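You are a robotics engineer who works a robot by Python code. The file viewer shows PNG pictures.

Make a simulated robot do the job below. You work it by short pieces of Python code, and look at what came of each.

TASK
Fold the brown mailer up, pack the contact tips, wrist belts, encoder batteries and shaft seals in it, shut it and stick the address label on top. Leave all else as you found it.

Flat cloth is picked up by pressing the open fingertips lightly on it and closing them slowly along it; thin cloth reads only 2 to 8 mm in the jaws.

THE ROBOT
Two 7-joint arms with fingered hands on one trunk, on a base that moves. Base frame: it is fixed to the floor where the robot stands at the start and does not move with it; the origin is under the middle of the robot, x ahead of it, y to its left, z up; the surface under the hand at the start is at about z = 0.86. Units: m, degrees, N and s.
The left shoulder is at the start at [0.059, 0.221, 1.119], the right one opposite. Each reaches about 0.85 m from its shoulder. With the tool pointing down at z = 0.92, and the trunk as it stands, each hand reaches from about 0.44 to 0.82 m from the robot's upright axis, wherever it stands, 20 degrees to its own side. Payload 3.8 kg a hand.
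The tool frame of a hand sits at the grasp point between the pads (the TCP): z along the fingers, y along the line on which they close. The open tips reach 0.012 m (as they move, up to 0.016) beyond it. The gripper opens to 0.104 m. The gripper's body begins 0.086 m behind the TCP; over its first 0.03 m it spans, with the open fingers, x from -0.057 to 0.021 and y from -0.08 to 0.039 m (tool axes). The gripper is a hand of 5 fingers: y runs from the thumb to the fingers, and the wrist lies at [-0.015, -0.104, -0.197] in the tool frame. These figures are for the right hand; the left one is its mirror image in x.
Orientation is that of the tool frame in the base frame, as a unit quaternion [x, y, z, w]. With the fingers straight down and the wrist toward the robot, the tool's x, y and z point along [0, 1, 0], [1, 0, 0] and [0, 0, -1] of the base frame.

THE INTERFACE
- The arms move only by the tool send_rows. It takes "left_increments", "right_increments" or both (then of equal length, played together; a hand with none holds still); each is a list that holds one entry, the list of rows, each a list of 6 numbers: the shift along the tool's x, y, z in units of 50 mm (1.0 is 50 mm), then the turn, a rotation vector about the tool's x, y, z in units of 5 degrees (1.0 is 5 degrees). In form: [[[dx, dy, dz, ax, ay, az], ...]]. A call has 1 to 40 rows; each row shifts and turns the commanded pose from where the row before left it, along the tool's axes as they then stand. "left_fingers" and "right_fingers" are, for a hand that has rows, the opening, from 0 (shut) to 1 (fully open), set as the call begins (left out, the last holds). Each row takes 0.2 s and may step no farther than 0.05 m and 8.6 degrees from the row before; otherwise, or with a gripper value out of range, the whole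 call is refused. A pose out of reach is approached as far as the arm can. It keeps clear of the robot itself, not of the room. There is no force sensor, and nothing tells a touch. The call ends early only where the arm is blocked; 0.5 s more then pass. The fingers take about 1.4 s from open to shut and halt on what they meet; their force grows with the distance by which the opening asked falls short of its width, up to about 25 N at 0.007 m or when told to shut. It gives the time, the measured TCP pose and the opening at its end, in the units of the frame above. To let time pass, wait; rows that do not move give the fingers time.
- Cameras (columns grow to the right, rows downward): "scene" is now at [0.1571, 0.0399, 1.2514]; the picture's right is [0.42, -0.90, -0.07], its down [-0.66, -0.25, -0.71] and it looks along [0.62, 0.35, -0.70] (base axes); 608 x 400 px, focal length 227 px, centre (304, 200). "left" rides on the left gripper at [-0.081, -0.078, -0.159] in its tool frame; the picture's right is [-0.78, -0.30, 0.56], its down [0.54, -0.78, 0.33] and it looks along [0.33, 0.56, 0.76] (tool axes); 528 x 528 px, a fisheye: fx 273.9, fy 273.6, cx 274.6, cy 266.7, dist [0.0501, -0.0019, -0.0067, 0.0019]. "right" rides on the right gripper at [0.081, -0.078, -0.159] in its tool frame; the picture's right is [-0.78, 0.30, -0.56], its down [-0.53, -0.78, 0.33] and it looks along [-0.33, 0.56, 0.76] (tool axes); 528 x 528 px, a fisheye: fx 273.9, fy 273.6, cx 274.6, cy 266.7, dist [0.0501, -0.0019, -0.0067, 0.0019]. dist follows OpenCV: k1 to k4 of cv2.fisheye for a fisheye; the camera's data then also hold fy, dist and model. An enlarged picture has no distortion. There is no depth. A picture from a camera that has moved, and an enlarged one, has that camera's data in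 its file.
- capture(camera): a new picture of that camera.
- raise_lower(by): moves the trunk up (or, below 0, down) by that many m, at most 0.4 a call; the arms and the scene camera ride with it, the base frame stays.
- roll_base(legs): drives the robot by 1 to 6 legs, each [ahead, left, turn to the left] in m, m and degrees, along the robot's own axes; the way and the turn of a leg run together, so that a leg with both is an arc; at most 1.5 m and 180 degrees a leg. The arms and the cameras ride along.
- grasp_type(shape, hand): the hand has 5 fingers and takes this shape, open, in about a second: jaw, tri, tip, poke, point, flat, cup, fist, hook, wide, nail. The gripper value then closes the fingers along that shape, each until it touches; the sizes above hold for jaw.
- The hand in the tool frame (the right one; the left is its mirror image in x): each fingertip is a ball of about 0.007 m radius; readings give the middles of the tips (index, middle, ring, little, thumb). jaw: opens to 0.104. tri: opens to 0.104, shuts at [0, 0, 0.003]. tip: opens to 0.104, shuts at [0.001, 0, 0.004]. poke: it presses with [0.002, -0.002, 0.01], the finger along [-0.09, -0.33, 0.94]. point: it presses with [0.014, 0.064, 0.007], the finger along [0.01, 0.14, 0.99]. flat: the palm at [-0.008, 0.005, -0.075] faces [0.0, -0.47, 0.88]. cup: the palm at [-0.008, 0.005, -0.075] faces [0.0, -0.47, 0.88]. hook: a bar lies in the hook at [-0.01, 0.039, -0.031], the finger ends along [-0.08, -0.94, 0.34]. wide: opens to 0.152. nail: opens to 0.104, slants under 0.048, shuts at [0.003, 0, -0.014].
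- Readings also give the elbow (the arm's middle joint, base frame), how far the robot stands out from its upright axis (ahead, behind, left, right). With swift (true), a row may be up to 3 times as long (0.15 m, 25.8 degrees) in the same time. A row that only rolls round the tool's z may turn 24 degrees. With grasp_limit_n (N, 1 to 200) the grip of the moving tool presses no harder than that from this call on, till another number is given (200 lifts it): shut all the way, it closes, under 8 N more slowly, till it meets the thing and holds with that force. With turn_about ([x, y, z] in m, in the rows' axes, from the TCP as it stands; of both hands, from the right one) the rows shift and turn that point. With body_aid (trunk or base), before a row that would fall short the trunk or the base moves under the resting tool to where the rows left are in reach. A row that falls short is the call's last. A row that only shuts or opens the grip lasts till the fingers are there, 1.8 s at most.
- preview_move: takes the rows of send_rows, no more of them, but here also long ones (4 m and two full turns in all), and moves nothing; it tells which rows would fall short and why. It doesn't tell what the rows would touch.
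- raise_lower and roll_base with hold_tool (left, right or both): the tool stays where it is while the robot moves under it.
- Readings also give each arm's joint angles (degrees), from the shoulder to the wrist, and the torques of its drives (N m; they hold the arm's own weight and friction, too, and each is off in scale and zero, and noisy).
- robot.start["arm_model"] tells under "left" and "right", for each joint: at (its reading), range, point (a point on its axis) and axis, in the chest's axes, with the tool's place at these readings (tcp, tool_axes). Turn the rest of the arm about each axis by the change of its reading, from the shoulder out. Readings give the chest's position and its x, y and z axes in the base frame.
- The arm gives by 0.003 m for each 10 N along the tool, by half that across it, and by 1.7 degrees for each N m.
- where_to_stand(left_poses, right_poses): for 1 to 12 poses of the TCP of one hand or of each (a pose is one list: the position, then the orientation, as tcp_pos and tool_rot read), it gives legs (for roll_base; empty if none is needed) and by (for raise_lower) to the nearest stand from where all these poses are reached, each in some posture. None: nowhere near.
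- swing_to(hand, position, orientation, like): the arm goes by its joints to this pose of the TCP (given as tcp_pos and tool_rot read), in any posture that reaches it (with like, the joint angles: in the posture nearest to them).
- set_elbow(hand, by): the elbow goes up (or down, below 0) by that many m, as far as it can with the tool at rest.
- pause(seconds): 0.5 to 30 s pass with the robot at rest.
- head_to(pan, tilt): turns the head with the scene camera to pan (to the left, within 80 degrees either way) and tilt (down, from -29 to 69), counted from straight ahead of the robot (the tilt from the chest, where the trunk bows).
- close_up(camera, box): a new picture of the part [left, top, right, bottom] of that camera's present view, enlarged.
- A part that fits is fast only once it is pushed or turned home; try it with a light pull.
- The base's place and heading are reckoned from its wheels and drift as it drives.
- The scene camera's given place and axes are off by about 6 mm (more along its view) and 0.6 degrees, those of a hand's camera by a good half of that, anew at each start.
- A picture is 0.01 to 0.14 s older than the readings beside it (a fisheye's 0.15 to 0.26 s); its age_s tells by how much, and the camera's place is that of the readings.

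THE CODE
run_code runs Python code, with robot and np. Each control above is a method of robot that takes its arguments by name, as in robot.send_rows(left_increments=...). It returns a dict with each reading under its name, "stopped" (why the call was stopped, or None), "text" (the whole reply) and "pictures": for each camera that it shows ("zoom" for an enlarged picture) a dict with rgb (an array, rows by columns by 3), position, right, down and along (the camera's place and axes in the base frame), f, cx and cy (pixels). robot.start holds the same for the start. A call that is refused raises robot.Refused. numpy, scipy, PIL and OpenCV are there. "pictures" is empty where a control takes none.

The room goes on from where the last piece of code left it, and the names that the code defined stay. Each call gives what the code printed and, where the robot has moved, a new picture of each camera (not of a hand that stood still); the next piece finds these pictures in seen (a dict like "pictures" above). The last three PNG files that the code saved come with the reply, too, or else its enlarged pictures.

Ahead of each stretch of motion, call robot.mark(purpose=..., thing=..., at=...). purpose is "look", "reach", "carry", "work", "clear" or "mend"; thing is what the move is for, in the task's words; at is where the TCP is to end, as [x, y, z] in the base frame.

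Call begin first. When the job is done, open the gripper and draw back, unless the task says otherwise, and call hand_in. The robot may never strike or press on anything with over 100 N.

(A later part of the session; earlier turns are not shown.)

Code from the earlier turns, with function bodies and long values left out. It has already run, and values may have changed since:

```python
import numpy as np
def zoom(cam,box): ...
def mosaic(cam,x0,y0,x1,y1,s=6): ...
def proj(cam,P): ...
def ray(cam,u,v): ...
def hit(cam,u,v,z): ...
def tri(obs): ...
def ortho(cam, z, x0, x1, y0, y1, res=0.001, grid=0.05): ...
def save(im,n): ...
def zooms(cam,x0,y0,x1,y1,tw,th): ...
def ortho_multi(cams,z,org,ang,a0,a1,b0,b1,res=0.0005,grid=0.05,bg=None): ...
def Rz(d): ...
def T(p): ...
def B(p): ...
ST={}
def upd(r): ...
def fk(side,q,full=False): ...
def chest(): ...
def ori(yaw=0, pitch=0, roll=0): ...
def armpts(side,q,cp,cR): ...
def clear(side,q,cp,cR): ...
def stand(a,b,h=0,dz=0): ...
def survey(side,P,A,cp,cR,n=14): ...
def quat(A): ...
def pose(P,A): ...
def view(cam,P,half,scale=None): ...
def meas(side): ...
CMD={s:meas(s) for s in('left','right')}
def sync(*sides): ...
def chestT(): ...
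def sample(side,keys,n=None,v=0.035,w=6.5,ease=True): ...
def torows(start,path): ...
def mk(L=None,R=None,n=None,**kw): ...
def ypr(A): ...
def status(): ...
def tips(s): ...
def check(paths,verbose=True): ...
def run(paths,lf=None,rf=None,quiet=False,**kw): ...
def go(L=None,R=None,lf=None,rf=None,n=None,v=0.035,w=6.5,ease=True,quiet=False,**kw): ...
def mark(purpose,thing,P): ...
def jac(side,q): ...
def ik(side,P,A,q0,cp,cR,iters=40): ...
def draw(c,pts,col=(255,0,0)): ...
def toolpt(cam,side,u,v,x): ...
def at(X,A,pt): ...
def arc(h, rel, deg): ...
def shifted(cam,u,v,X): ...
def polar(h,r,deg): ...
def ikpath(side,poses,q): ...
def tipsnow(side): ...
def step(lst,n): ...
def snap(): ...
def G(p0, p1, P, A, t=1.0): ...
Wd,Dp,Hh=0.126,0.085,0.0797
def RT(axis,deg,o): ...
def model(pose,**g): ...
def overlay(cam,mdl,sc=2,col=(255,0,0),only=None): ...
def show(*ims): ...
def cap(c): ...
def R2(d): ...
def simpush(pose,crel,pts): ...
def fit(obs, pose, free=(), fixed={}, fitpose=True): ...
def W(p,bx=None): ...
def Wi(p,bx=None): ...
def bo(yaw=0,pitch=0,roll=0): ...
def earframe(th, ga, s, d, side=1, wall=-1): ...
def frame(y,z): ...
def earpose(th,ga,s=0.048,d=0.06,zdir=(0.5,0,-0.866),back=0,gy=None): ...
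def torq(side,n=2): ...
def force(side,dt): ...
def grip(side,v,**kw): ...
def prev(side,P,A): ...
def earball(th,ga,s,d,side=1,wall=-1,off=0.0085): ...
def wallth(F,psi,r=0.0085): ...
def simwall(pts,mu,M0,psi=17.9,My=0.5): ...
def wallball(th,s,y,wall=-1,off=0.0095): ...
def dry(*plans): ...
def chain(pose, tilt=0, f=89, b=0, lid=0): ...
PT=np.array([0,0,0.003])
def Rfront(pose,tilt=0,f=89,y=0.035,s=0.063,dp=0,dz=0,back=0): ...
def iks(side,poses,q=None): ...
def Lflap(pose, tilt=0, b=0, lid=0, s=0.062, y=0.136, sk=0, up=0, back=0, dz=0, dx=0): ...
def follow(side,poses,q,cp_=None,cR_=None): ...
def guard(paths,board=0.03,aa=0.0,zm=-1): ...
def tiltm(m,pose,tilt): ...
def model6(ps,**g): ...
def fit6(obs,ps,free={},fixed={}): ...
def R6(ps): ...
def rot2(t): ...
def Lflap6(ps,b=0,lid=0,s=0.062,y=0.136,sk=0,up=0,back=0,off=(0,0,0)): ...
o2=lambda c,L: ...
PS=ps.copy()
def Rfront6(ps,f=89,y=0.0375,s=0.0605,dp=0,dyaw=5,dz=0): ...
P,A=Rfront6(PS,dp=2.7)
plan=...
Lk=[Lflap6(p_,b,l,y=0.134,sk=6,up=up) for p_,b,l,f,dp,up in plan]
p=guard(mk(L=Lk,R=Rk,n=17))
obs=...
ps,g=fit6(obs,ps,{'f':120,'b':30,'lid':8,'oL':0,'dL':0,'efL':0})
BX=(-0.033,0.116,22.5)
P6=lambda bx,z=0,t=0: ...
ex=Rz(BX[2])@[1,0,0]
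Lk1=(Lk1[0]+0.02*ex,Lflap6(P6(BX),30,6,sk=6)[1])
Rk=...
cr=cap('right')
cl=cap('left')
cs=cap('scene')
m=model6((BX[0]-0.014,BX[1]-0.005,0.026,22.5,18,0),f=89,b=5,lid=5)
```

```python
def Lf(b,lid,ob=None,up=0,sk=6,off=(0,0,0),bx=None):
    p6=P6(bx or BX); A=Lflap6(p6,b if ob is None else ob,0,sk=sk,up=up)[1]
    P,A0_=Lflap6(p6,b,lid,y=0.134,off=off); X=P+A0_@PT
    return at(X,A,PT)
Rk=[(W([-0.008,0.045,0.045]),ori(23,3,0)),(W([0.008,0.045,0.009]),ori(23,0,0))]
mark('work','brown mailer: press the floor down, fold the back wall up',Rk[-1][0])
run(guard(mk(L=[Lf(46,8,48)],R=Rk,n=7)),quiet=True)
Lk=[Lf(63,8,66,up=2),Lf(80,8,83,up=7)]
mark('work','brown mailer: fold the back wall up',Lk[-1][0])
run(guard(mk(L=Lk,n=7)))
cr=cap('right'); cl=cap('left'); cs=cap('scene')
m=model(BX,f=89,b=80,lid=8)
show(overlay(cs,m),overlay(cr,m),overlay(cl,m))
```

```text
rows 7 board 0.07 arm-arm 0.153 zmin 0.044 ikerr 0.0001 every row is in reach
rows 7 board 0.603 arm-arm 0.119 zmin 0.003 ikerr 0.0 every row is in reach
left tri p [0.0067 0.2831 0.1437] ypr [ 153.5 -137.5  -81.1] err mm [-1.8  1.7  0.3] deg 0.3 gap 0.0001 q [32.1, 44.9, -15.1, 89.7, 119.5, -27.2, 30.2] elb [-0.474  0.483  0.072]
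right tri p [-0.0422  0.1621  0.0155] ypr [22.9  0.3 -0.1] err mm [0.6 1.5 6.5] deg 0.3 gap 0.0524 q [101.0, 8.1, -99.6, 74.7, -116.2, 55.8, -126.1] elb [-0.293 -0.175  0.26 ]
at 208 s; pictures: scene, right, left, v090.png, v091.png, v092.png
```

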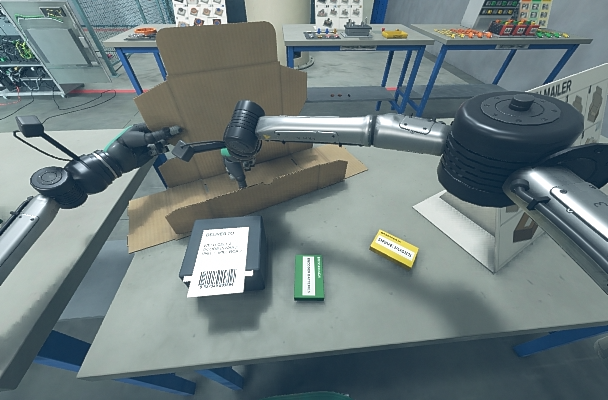

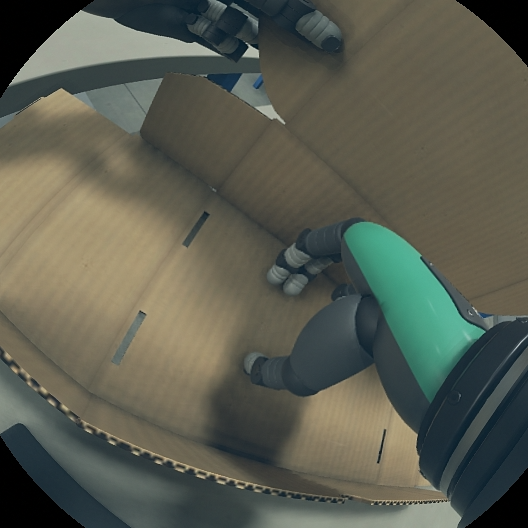

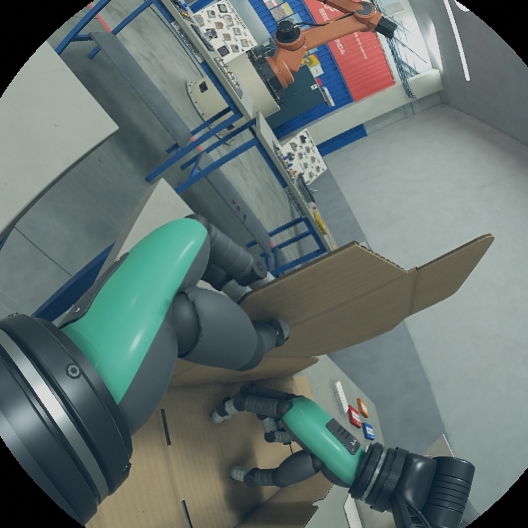

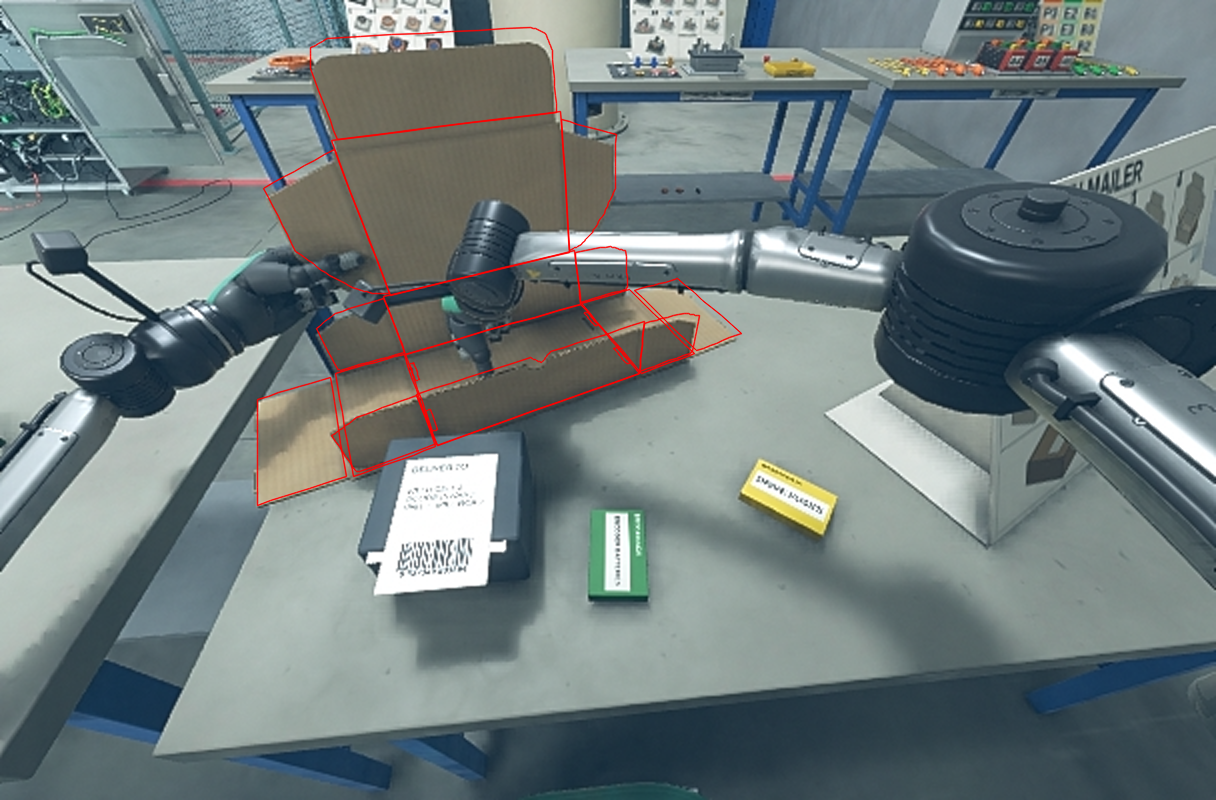

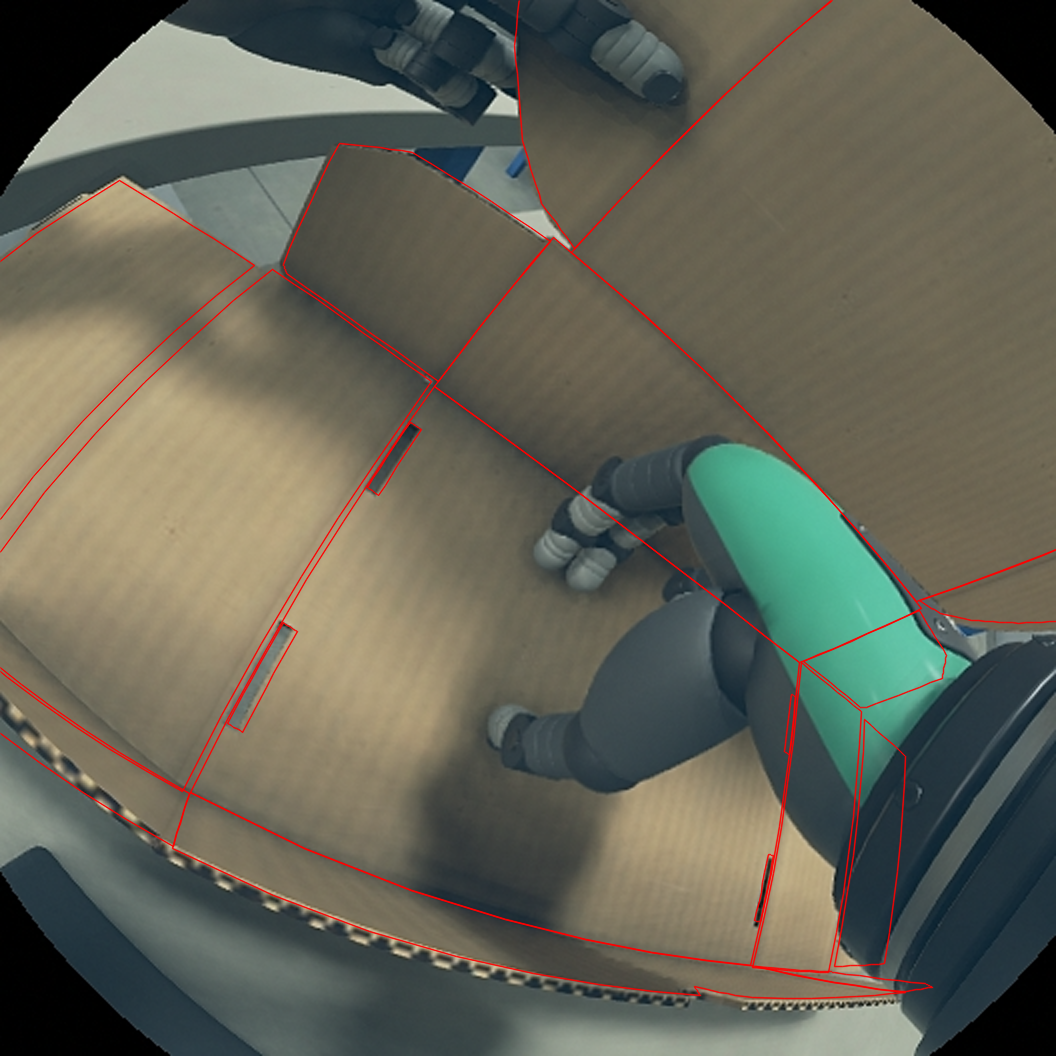

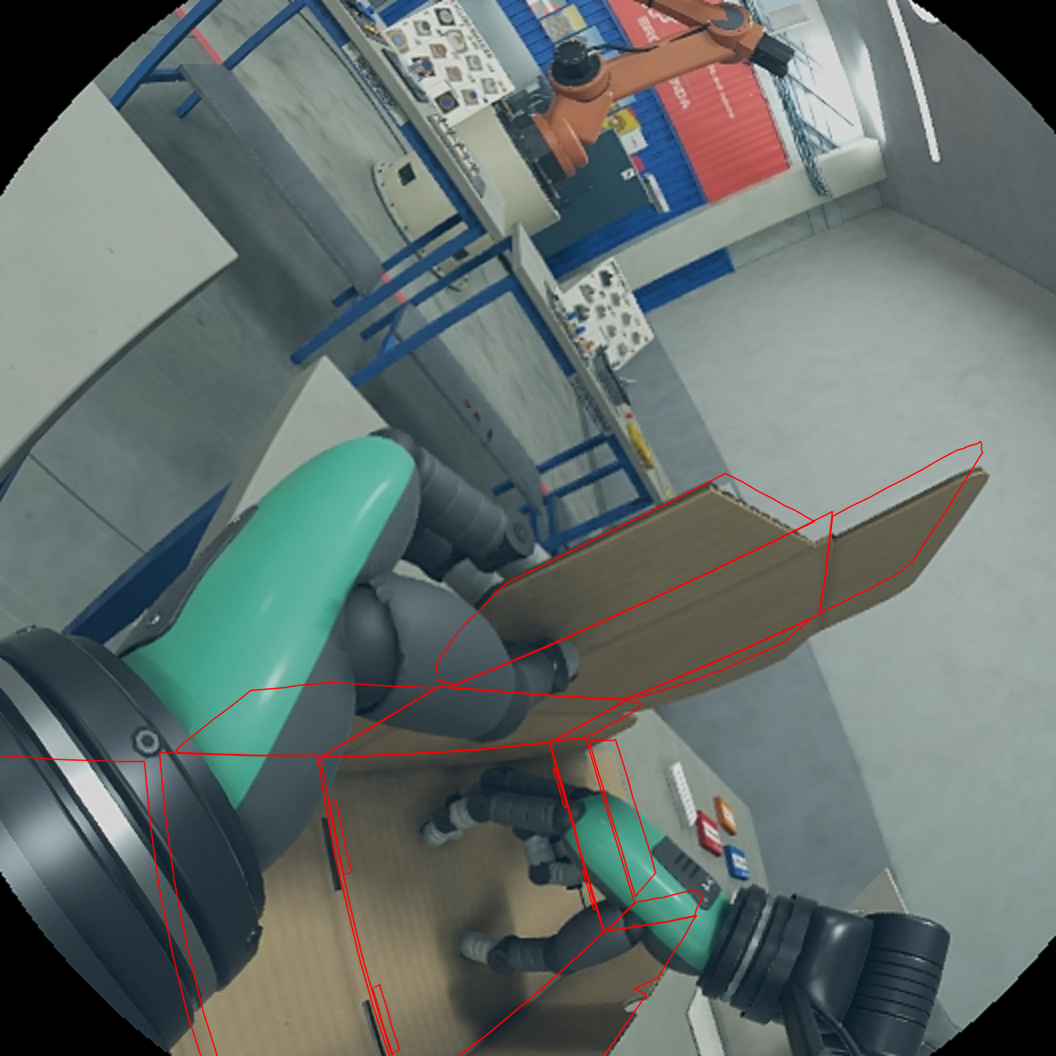

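```python
mark('work','brown mailer: fold the back wall past upright',CMD['left'][0])
r=upd(robot.set_elbow(hand='left',by=0.09)); status()
cp,cR=chestT()
seq=[Lf(80,8,83,up=7),Lf(95,11,99,up=14,off=(0,0,-0.002)),Lf(106,12,110,up=19,off=(0,0,-0.004)),Lf(119,13,124,up=24,off=(0,0,-0.004)),Lf(131,14,137,up=27,off=(0,0,-0.003))]
q=np.array(ST['left_joint angles'])
for P,A in seq:
    q,e,ea=ik('left',P,A,q,cp,cR,iters=100); o,rd,pts=armpts('left',q,cp,cR); print(np.round(q),round(e,4),'elb',np.round(pts[3],2),'j5',np.round(pts[5],3),'cam',np.round(o[-1],3))
```

```text
left tri p [0.0071 0.2806 0.144 ] ypr [ 153.1 -137.2  -80.9] err mm [-1.4 -0.9  0.6] deg 0.2 gap 0.0001 q [42.5, 58.0, -36.6, 89.8, 158.0, -18.2, 4.7] elb [-0.466  0.519  0.13 ]
right tri p [-0.042   0.1617  0.0158] ypr [23.   0.5 -0.3] err mm [0.9 1.1 6.8] deg 0.6 gap 0.052 q [101.1, 8.2, -99.6, 75.0, -116.4, 55.8, -125.8] elb [-0.296 -0.174  0.261]
[ 43.  58. -37.  89. 158. -18.   5.] 0.0 elb [-0.47  0.52  0.13] j5 [-0.147  0.44   0.117] cam [-0.105  0.424  0.213]
[ 34.  51. -24.  88. 157. -32. -15.] 0.0 elb [-0.48  0.5   0.09] j5 [-0.154  0.446  0.095] cam [-0.141  0.415  0.196]
[ 31.  48. -21.  87. 155. -41. -25.] 0.0 elb [-0.48  0.49  0.08] j5 [-0.155  0.449  0.083] cam [-0.162  0.409  0.182]
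[ 30.  47. -18.  86. 152. -50. -38.] 0.0 elb [-0.48  0.49  0.07] j5 [-0.157  0.451  0.075] cam [-0.188  0.399  0.163]
[ 28.  45. -16.  87. 149. -55. -50.] 0.0 elb [-0.49  0.48  0.07] j5 [-0.163  0.449  0.068] cam [-0.213  0.389  0.141]
at 210 s; pictures: scene
```

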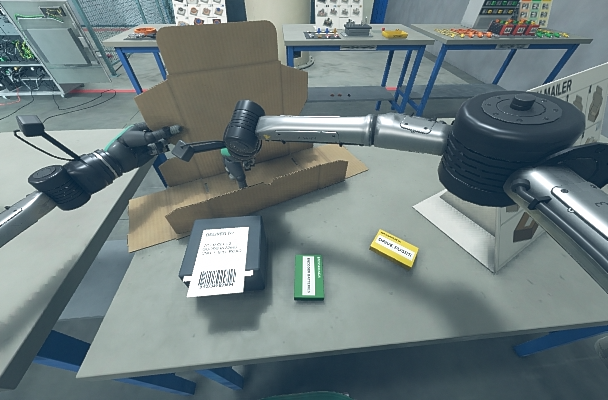

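```python
mark('work','brown mailer: fold the back wall past upright',CMD['left'][0])
r=upd(robot.raise_lower(by=0.08,hold_tool='both')); print(r['stopped']); status()
cp,cR=chestT(); print(cp, ST['trunk travel left (down, up)'])
q=np.array(ST['left_joint angles'])
for P,A in seq:
    q,e,ea=ik('left',P,A,q,cp,cR,iters=100); o,rd,pts=armpts('left',q,cp,cR); print(np.round(q),round(e,4),'elb',np.round(pts[3],2),'j5',np.round(pts[5],3),'cam',np.round(o[-1],3))
show(overlay(cap('right'),model(BX,f=89,b=80,lid=9)))
```

```text
None
left tri p [0.0068 0.2809 0.1436] ypr [ 155.  -139.2  -81.1] err mm [-1.7 -0.5  0.2] deg 0.4 gap 0.0001 q [36.2, 45.5, -35.5, 72.9, 160.0, -27.2, -8.9] elb [-0.47   0.475  0.168]
right tri p [-0.0418  0.1619  0.0153] ypr [22.9  0.3 -0.1] err mm [1.  1.2 6.3] deg 0.3 gap 0.0521 q [88.5, 2.4, -104.8, 61.2, -118.1, 46.1, -128.6] elb [-0.32  -0.146  0.302]
[-0.6503  0.0631  0.3465] [-0.28, 0.176]
[ 37.  45. -36.  72. 160. -27.  -8.] 0.0 elb [-0.47  0.48  0.17] j5 [-0.147  0.44   0.117] cam [-0.105  0.424  0.213]
[ 32.  41. -28.  70. 159. -41. -26.] 0.0 elb [-0.48  0.46  0.15] j5 [-0.154  0.446  0.095] cam [-0.141  0.415  0.196]
[ 31.  39. -26.  68. 157. -51. -37.] 0.0 elb [-0.48  0.46  0.15] j5 [-0.155  0.449  0.083] cam [-0.162  0.409  0.182]
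[ 31.  38. -25.  66. 153. -59. -50.] 0.0 elb [-0.48  0.45  0.14] j5 [-0.156  0.451  0.075] cam [-0.188  0.399  0.163]
[ 29.  38. -24.  67. 150. -64. -62.] 0.0 elb [-0.48  0.45  0.14] j5 [-0.163  0.449  0.068] cam [-0.213  0.389  0.141]
at 212 s; pictures: scene, v093.png
```

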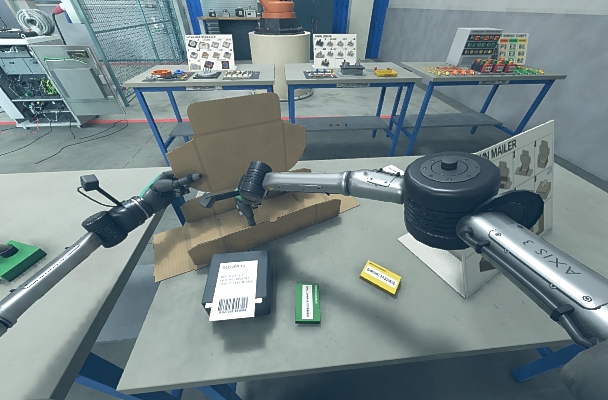

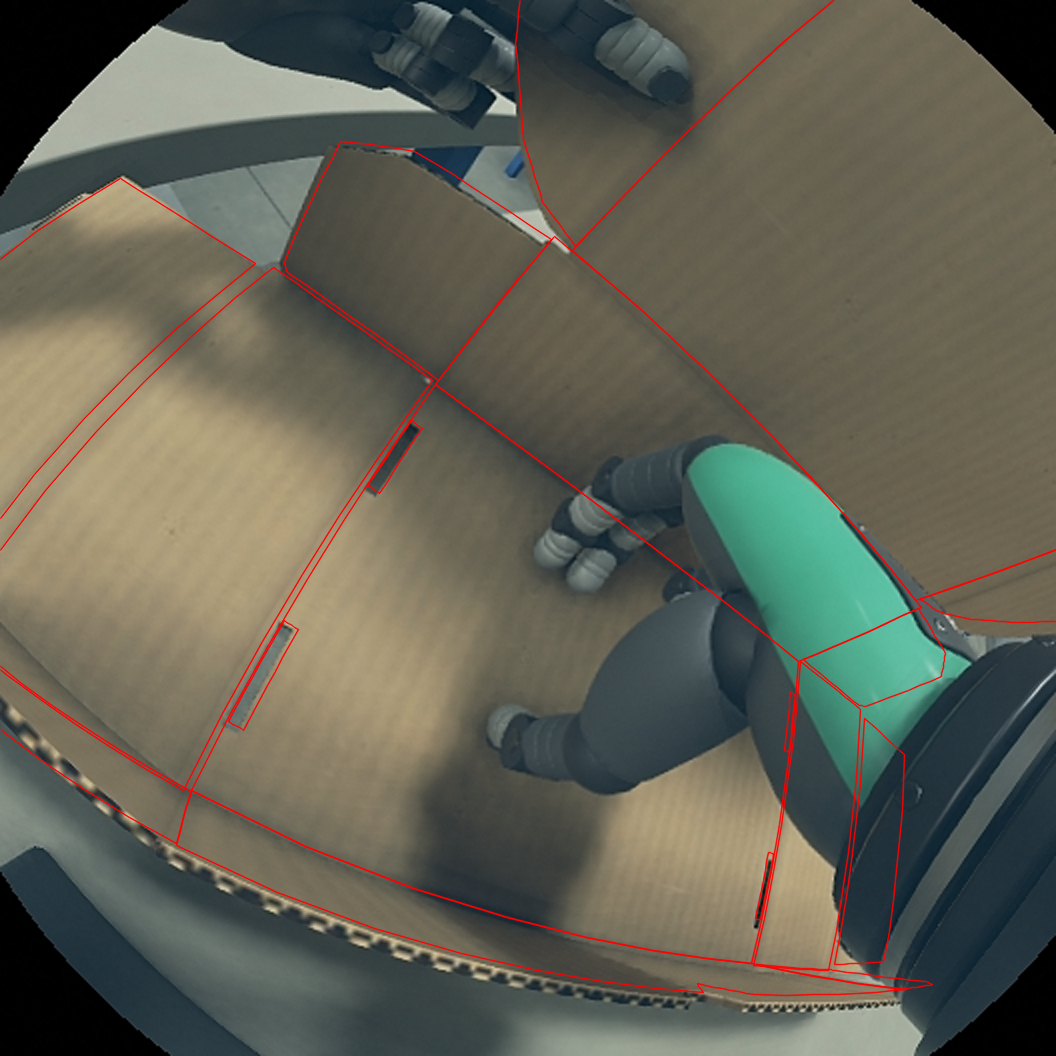

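```python
L1=[Lf(90,10,94,up=11,off=(0,0,-0.001)),Lf(99,11,103,up=16,off=(0,0,-0.004))]
mark('work','brown mailer: fold the back wall past upright',L1[-1][0])
run(guard(mk(L=L1,n=5)),quiet=True)
L2=[Lf(105,12,109,up=19,off=(0,0,-0.005))]
R2k=[(W([0.0,0.045,0.035]),ori(23,4,0)),(W([-0.022,0.04,0.078]),ori(23,4,0)),(W([-0.06,0.03,0.125]),ori(22,2,0)),(W([-0.13,0.01,0.2]),ori(20,0,0)),(W([-0.18,0.0,0.25]),ori(18,0,0))]
mark('clear','brown mailer',R2k[-1][0])
run(guard(mk(L=L2,R=R2k,n=13)))
cr=cap('right'); cl=cap('left'); cs=cap('scene')
m=model(BX,f=89,b=106,lid=13)
show(overlay(cs,m),overlay(cr,m),overlay(cl,m))
```

```text
rows 5 board 0.587 arm-arm 0.094 zmin 0.039 ikerr 0.0 every row is in reach
rows 13 board 0.118 arm-arm 0.108 zmin 0.033 ikerr 0.0 every row is in reach
left tri p [-0.0526  0.2544  0.137 ] ypr [-86.3  89.  -69.9] err mm [-1.2 -2.1  6.5] deg 0.5 gap 0.0001 q [27.4, 31.2, -12.0, 68.4, 139.0, -54.2, -27.5] elb [-0.48   0.428  0.124]
right tri p [-0.2012  0.0461  0.2498] ypr [18.  -0.  -0.3] err mm [-1.9 -1.  -0.2] deg 0.3 gap 0.0518 q [115.2, 37.6, -92.3, 118.4, -104.6, 74.8, -113.8] elb [-0.377 -0.317  0.432]
at 216 s; pictures: scene, right, left, v094.png, v095.png, v096.png
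```

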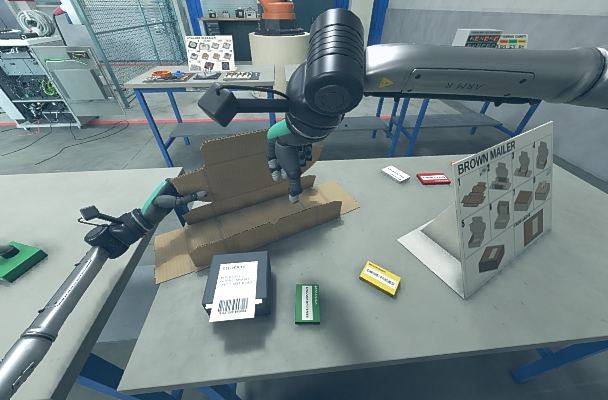

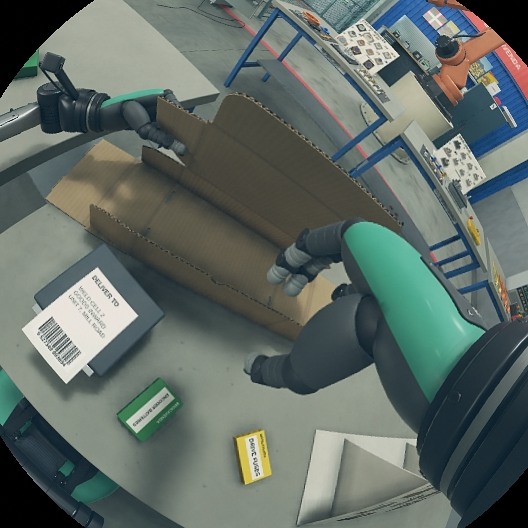

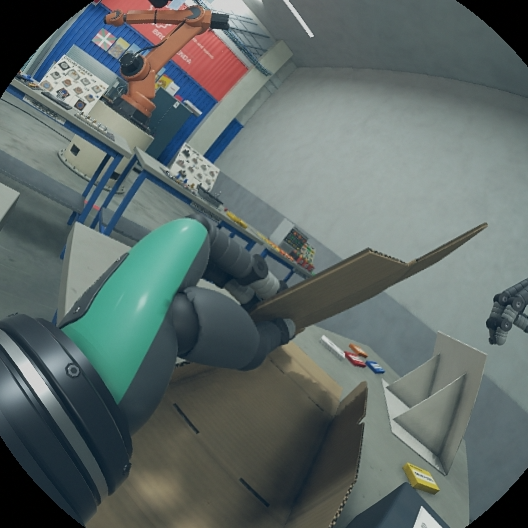

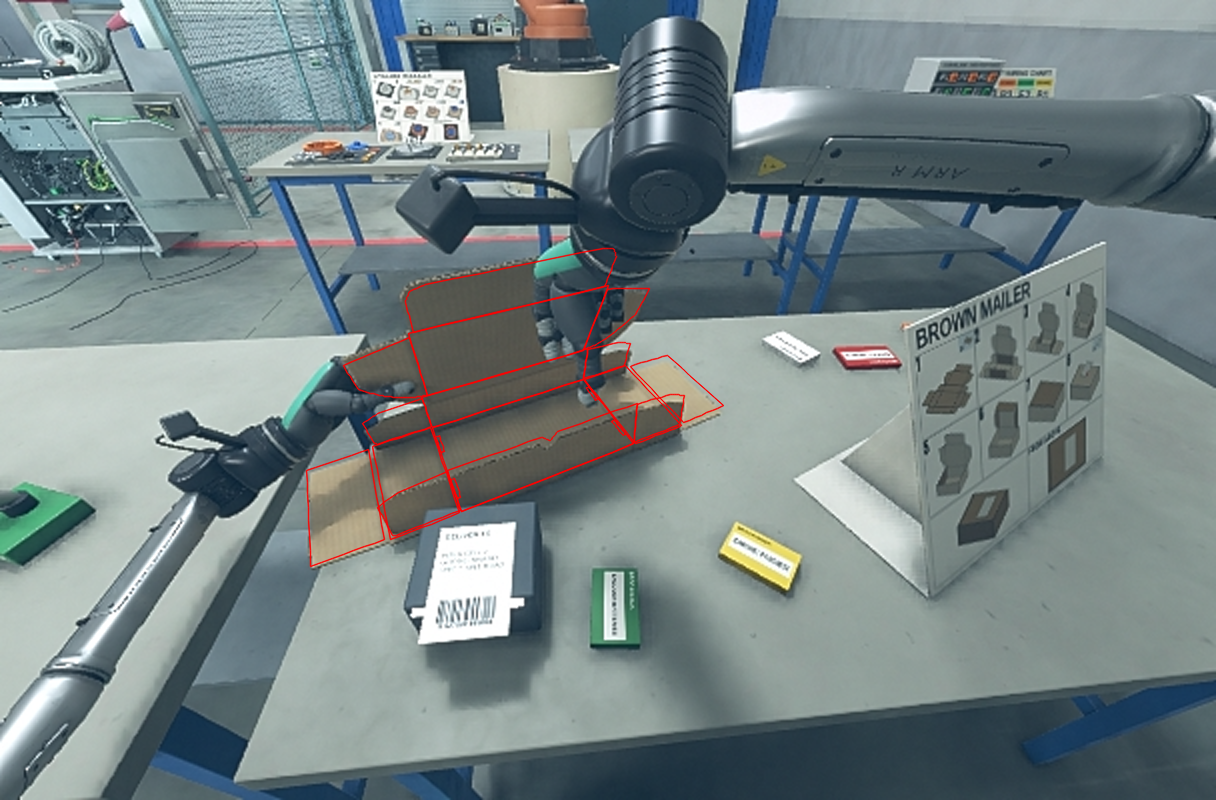

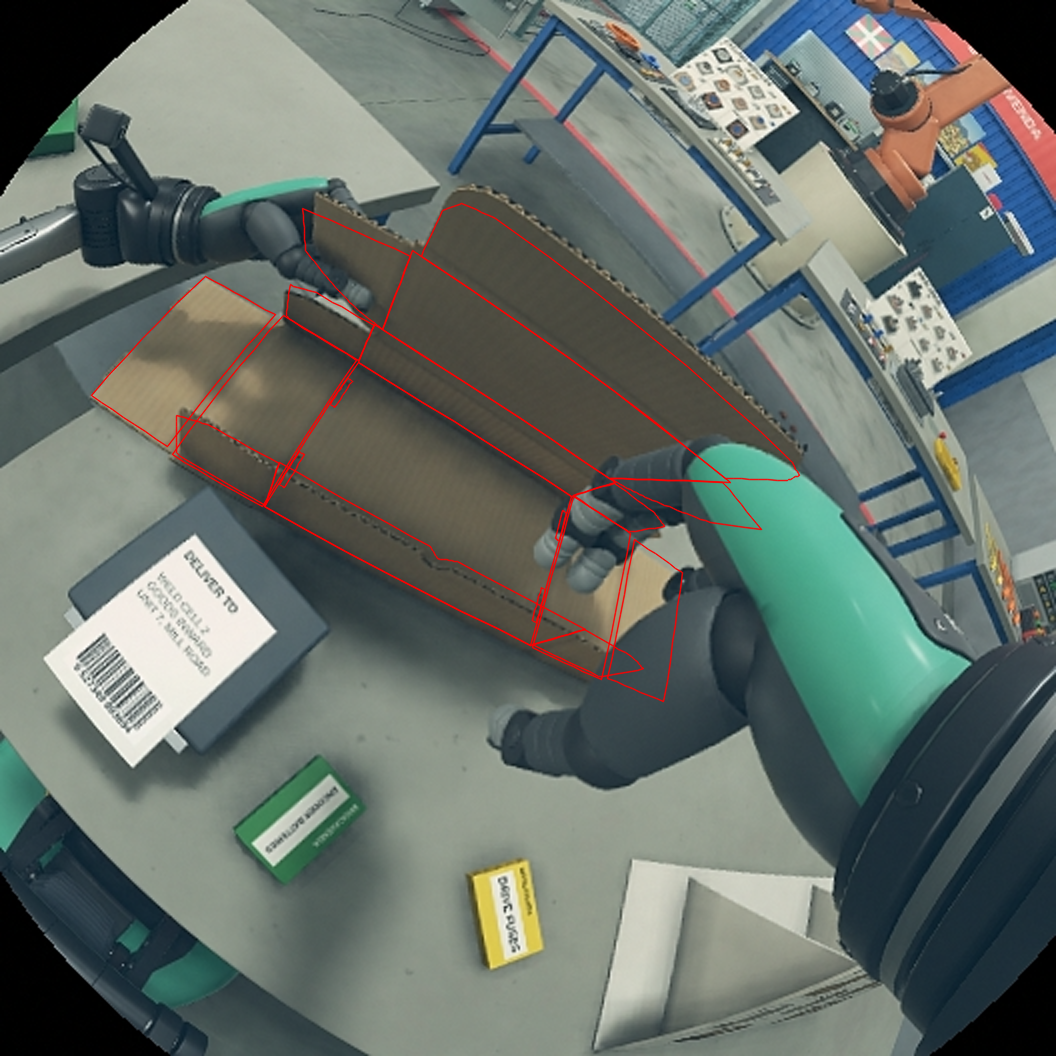

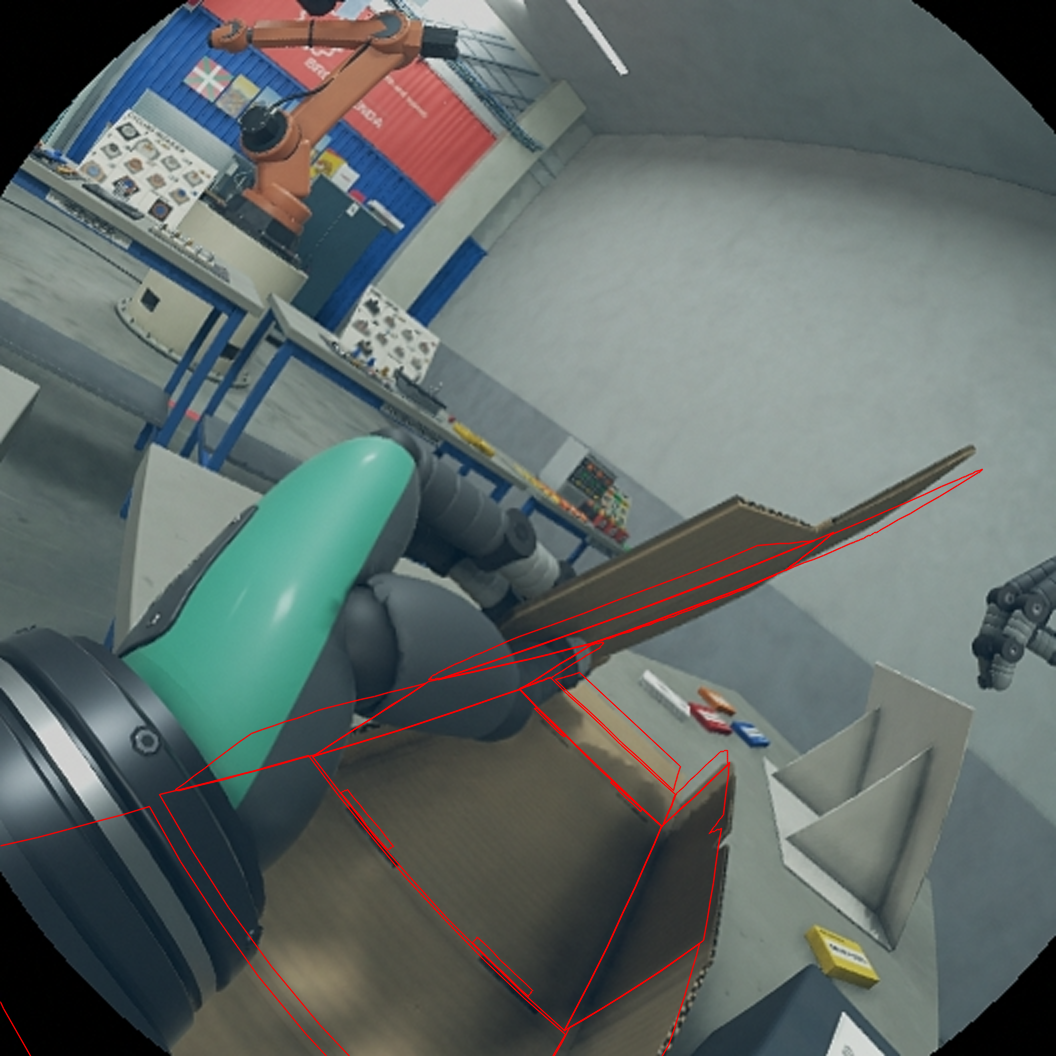

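```python
L3=[Lf(118,12,123,up=23,off=(0,0,-0.005)),Lf(131,13,137,up=26,off=(0,0,-0.004))]
mark('work','brown mailer: crease the back wall',L3[-1][0])
run(guard(mk(L=L3,n=7),zm=0.005))
cr=cap('right'); cl=cap('left'); cs=cap('scene')
m=model(BX,f=89,b=131,lid=13,dL=-10)
show(overlay(cs,m),overlay(cr,m),overlay(cl,m))
```

```text
rows 7 board 0.561 arm-arm 0.278 zmin 0.015 ikerr 0.0 every row is in reach
left tri p [-0.1035  0.2341  0.1004] ypr [-76.2  70.3 -42.5] err mm [-2.  -1.4  4.2] deg 0.6 gap 0.0001 q [24.5, 28.4, -8.2, 68.3, 134.6, -68.4, -55.0] elb [-0.491  0.415  0.109]
right tri p [-0.201   0.046   0.2495] ypr [18.  -0.  -0.3] err mm [-1.7 -1.1 -0.5] deg 0.3 gap 0.0518 q [115.2, 37.5, -92.3, 118.3, -104.5, 74.8, -113.9] elb [-0.377 -0.317  0.432]
at 218 s; pictures: scene, left, v097.png, v098.png, v099.png
```

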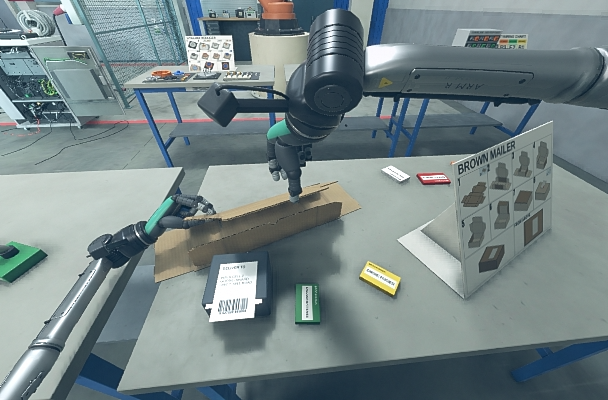

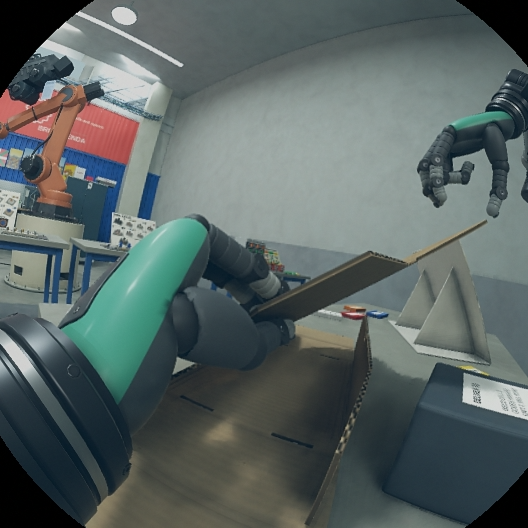

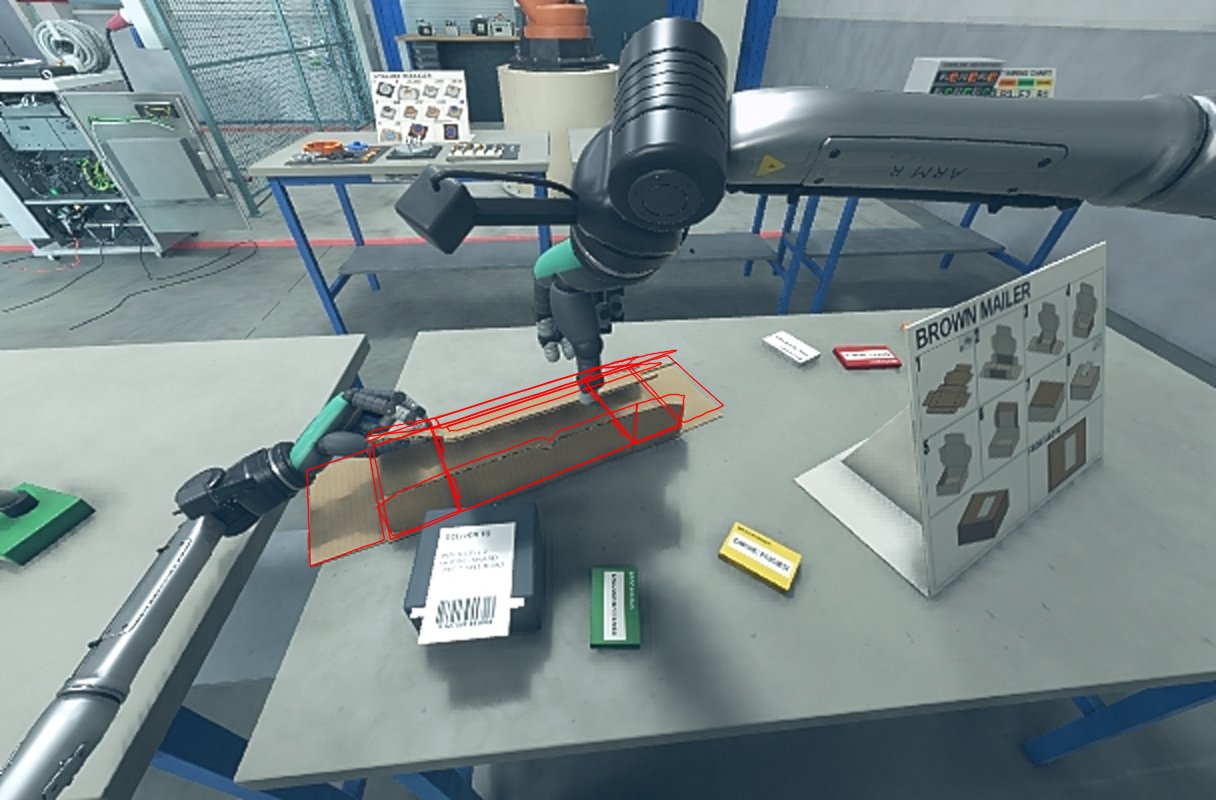

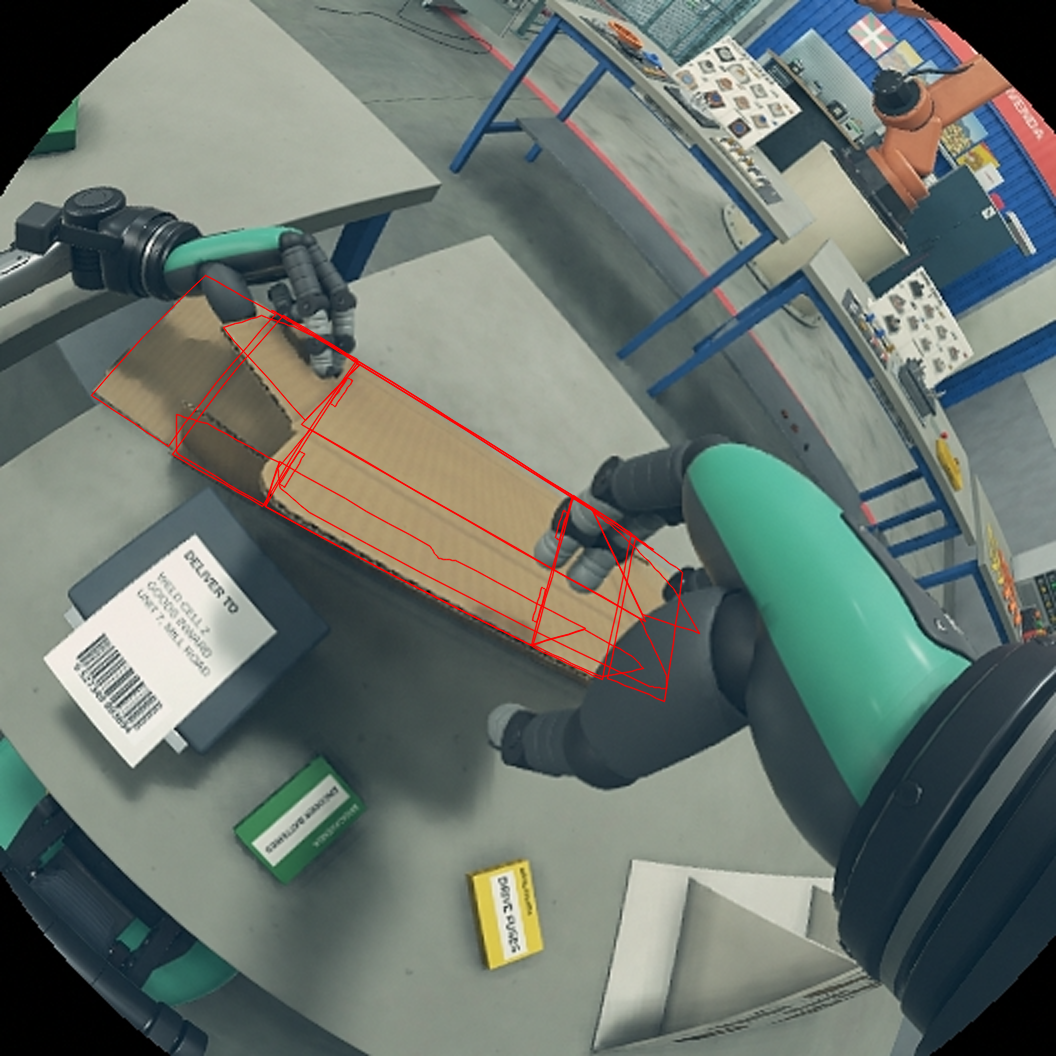

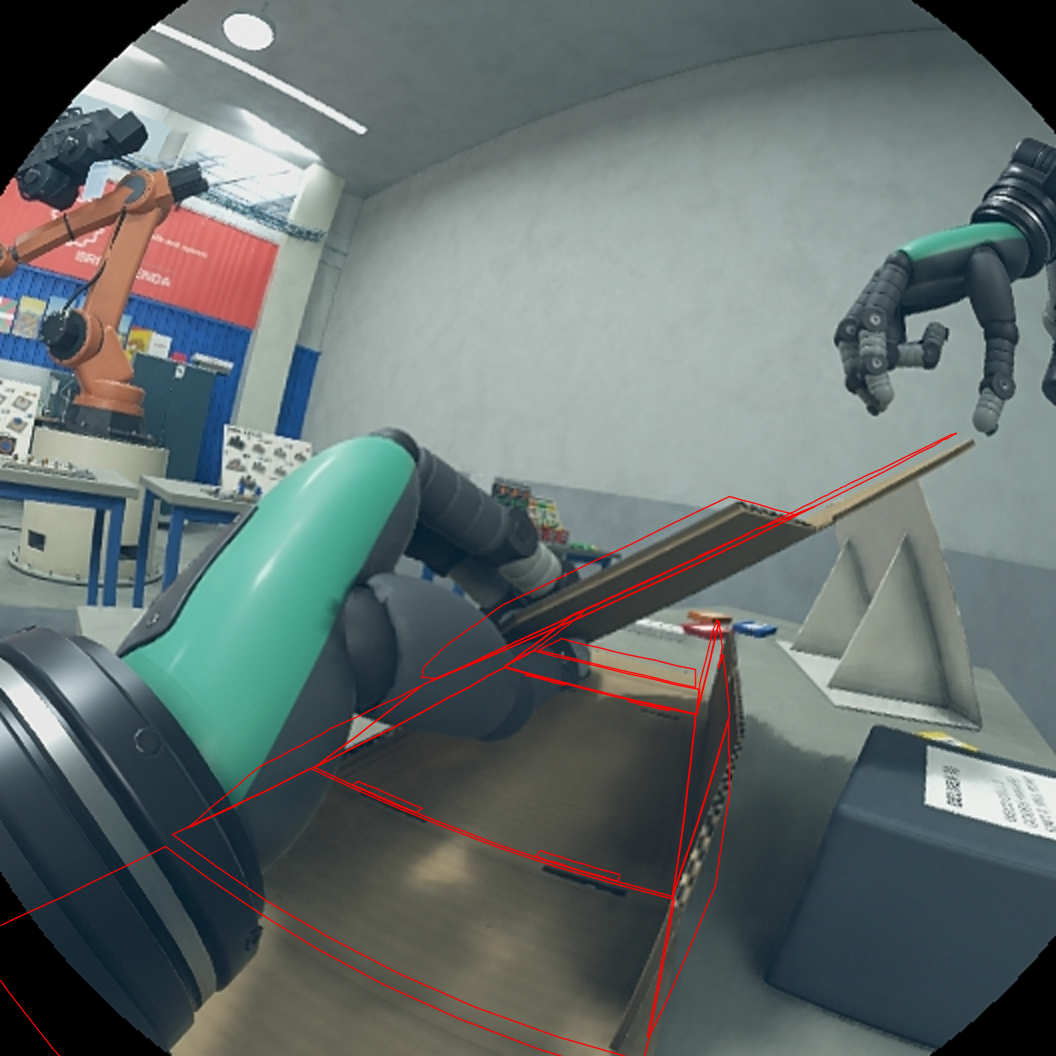

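```python
BX=(-0.037,0.114,21.5)
L4=[Lf(116,9,121,up=20,off=(0.003,0,-0.003)),Lf(101,4,103,up=13,off=(0.006,0,-0.002)),Lf(88,0,88,up=6,off=(0.008,0,0.0))]
mark('work','brown mailer: let the lid stand up',L4[-1][0])
run(guard(mk(L=L4,n=9),zm=0.005),quiet=True)
grip('left',0.4); status()
cr=cap('right'); cl=cap('left'); cs=cap('scene')
BX=(-0.030,0.117,21.5)
m=model(BX,f=89,b=88)
show(overlay(cs,m),overlay(cr,m),overlay(cl,m))
```

```text
rows 9 board 0.564 arm-arm 0.278 zmin 0.018 ikerr 0.0 every row is in reach
left tri p [0.0026 0.2775 0.1449] ypr [-178.6 -165.8  -83.4] err mm [-1.7  0.   0.3] deg 0.3 gap 0.0406 q [29.1, 35.2, -17.6, 72.9, 135.7, -32.9, -0.7] elb [-0.479  0.44   0.132]
right tri p [-0.2008  0.047   0.2508] ypr [18.  -0.  -0.3] err mm [-1.5 -0.1  0.8] deg 0.3 gap 0.0518 q [115.2, 37.5, -92.2, 118.3, -104.4, 74.9, -113.9] elb [-0.381 -0.315  0.433]
at 222 s; pictures: scene, left, v100.png, v101.png, v102.png
```

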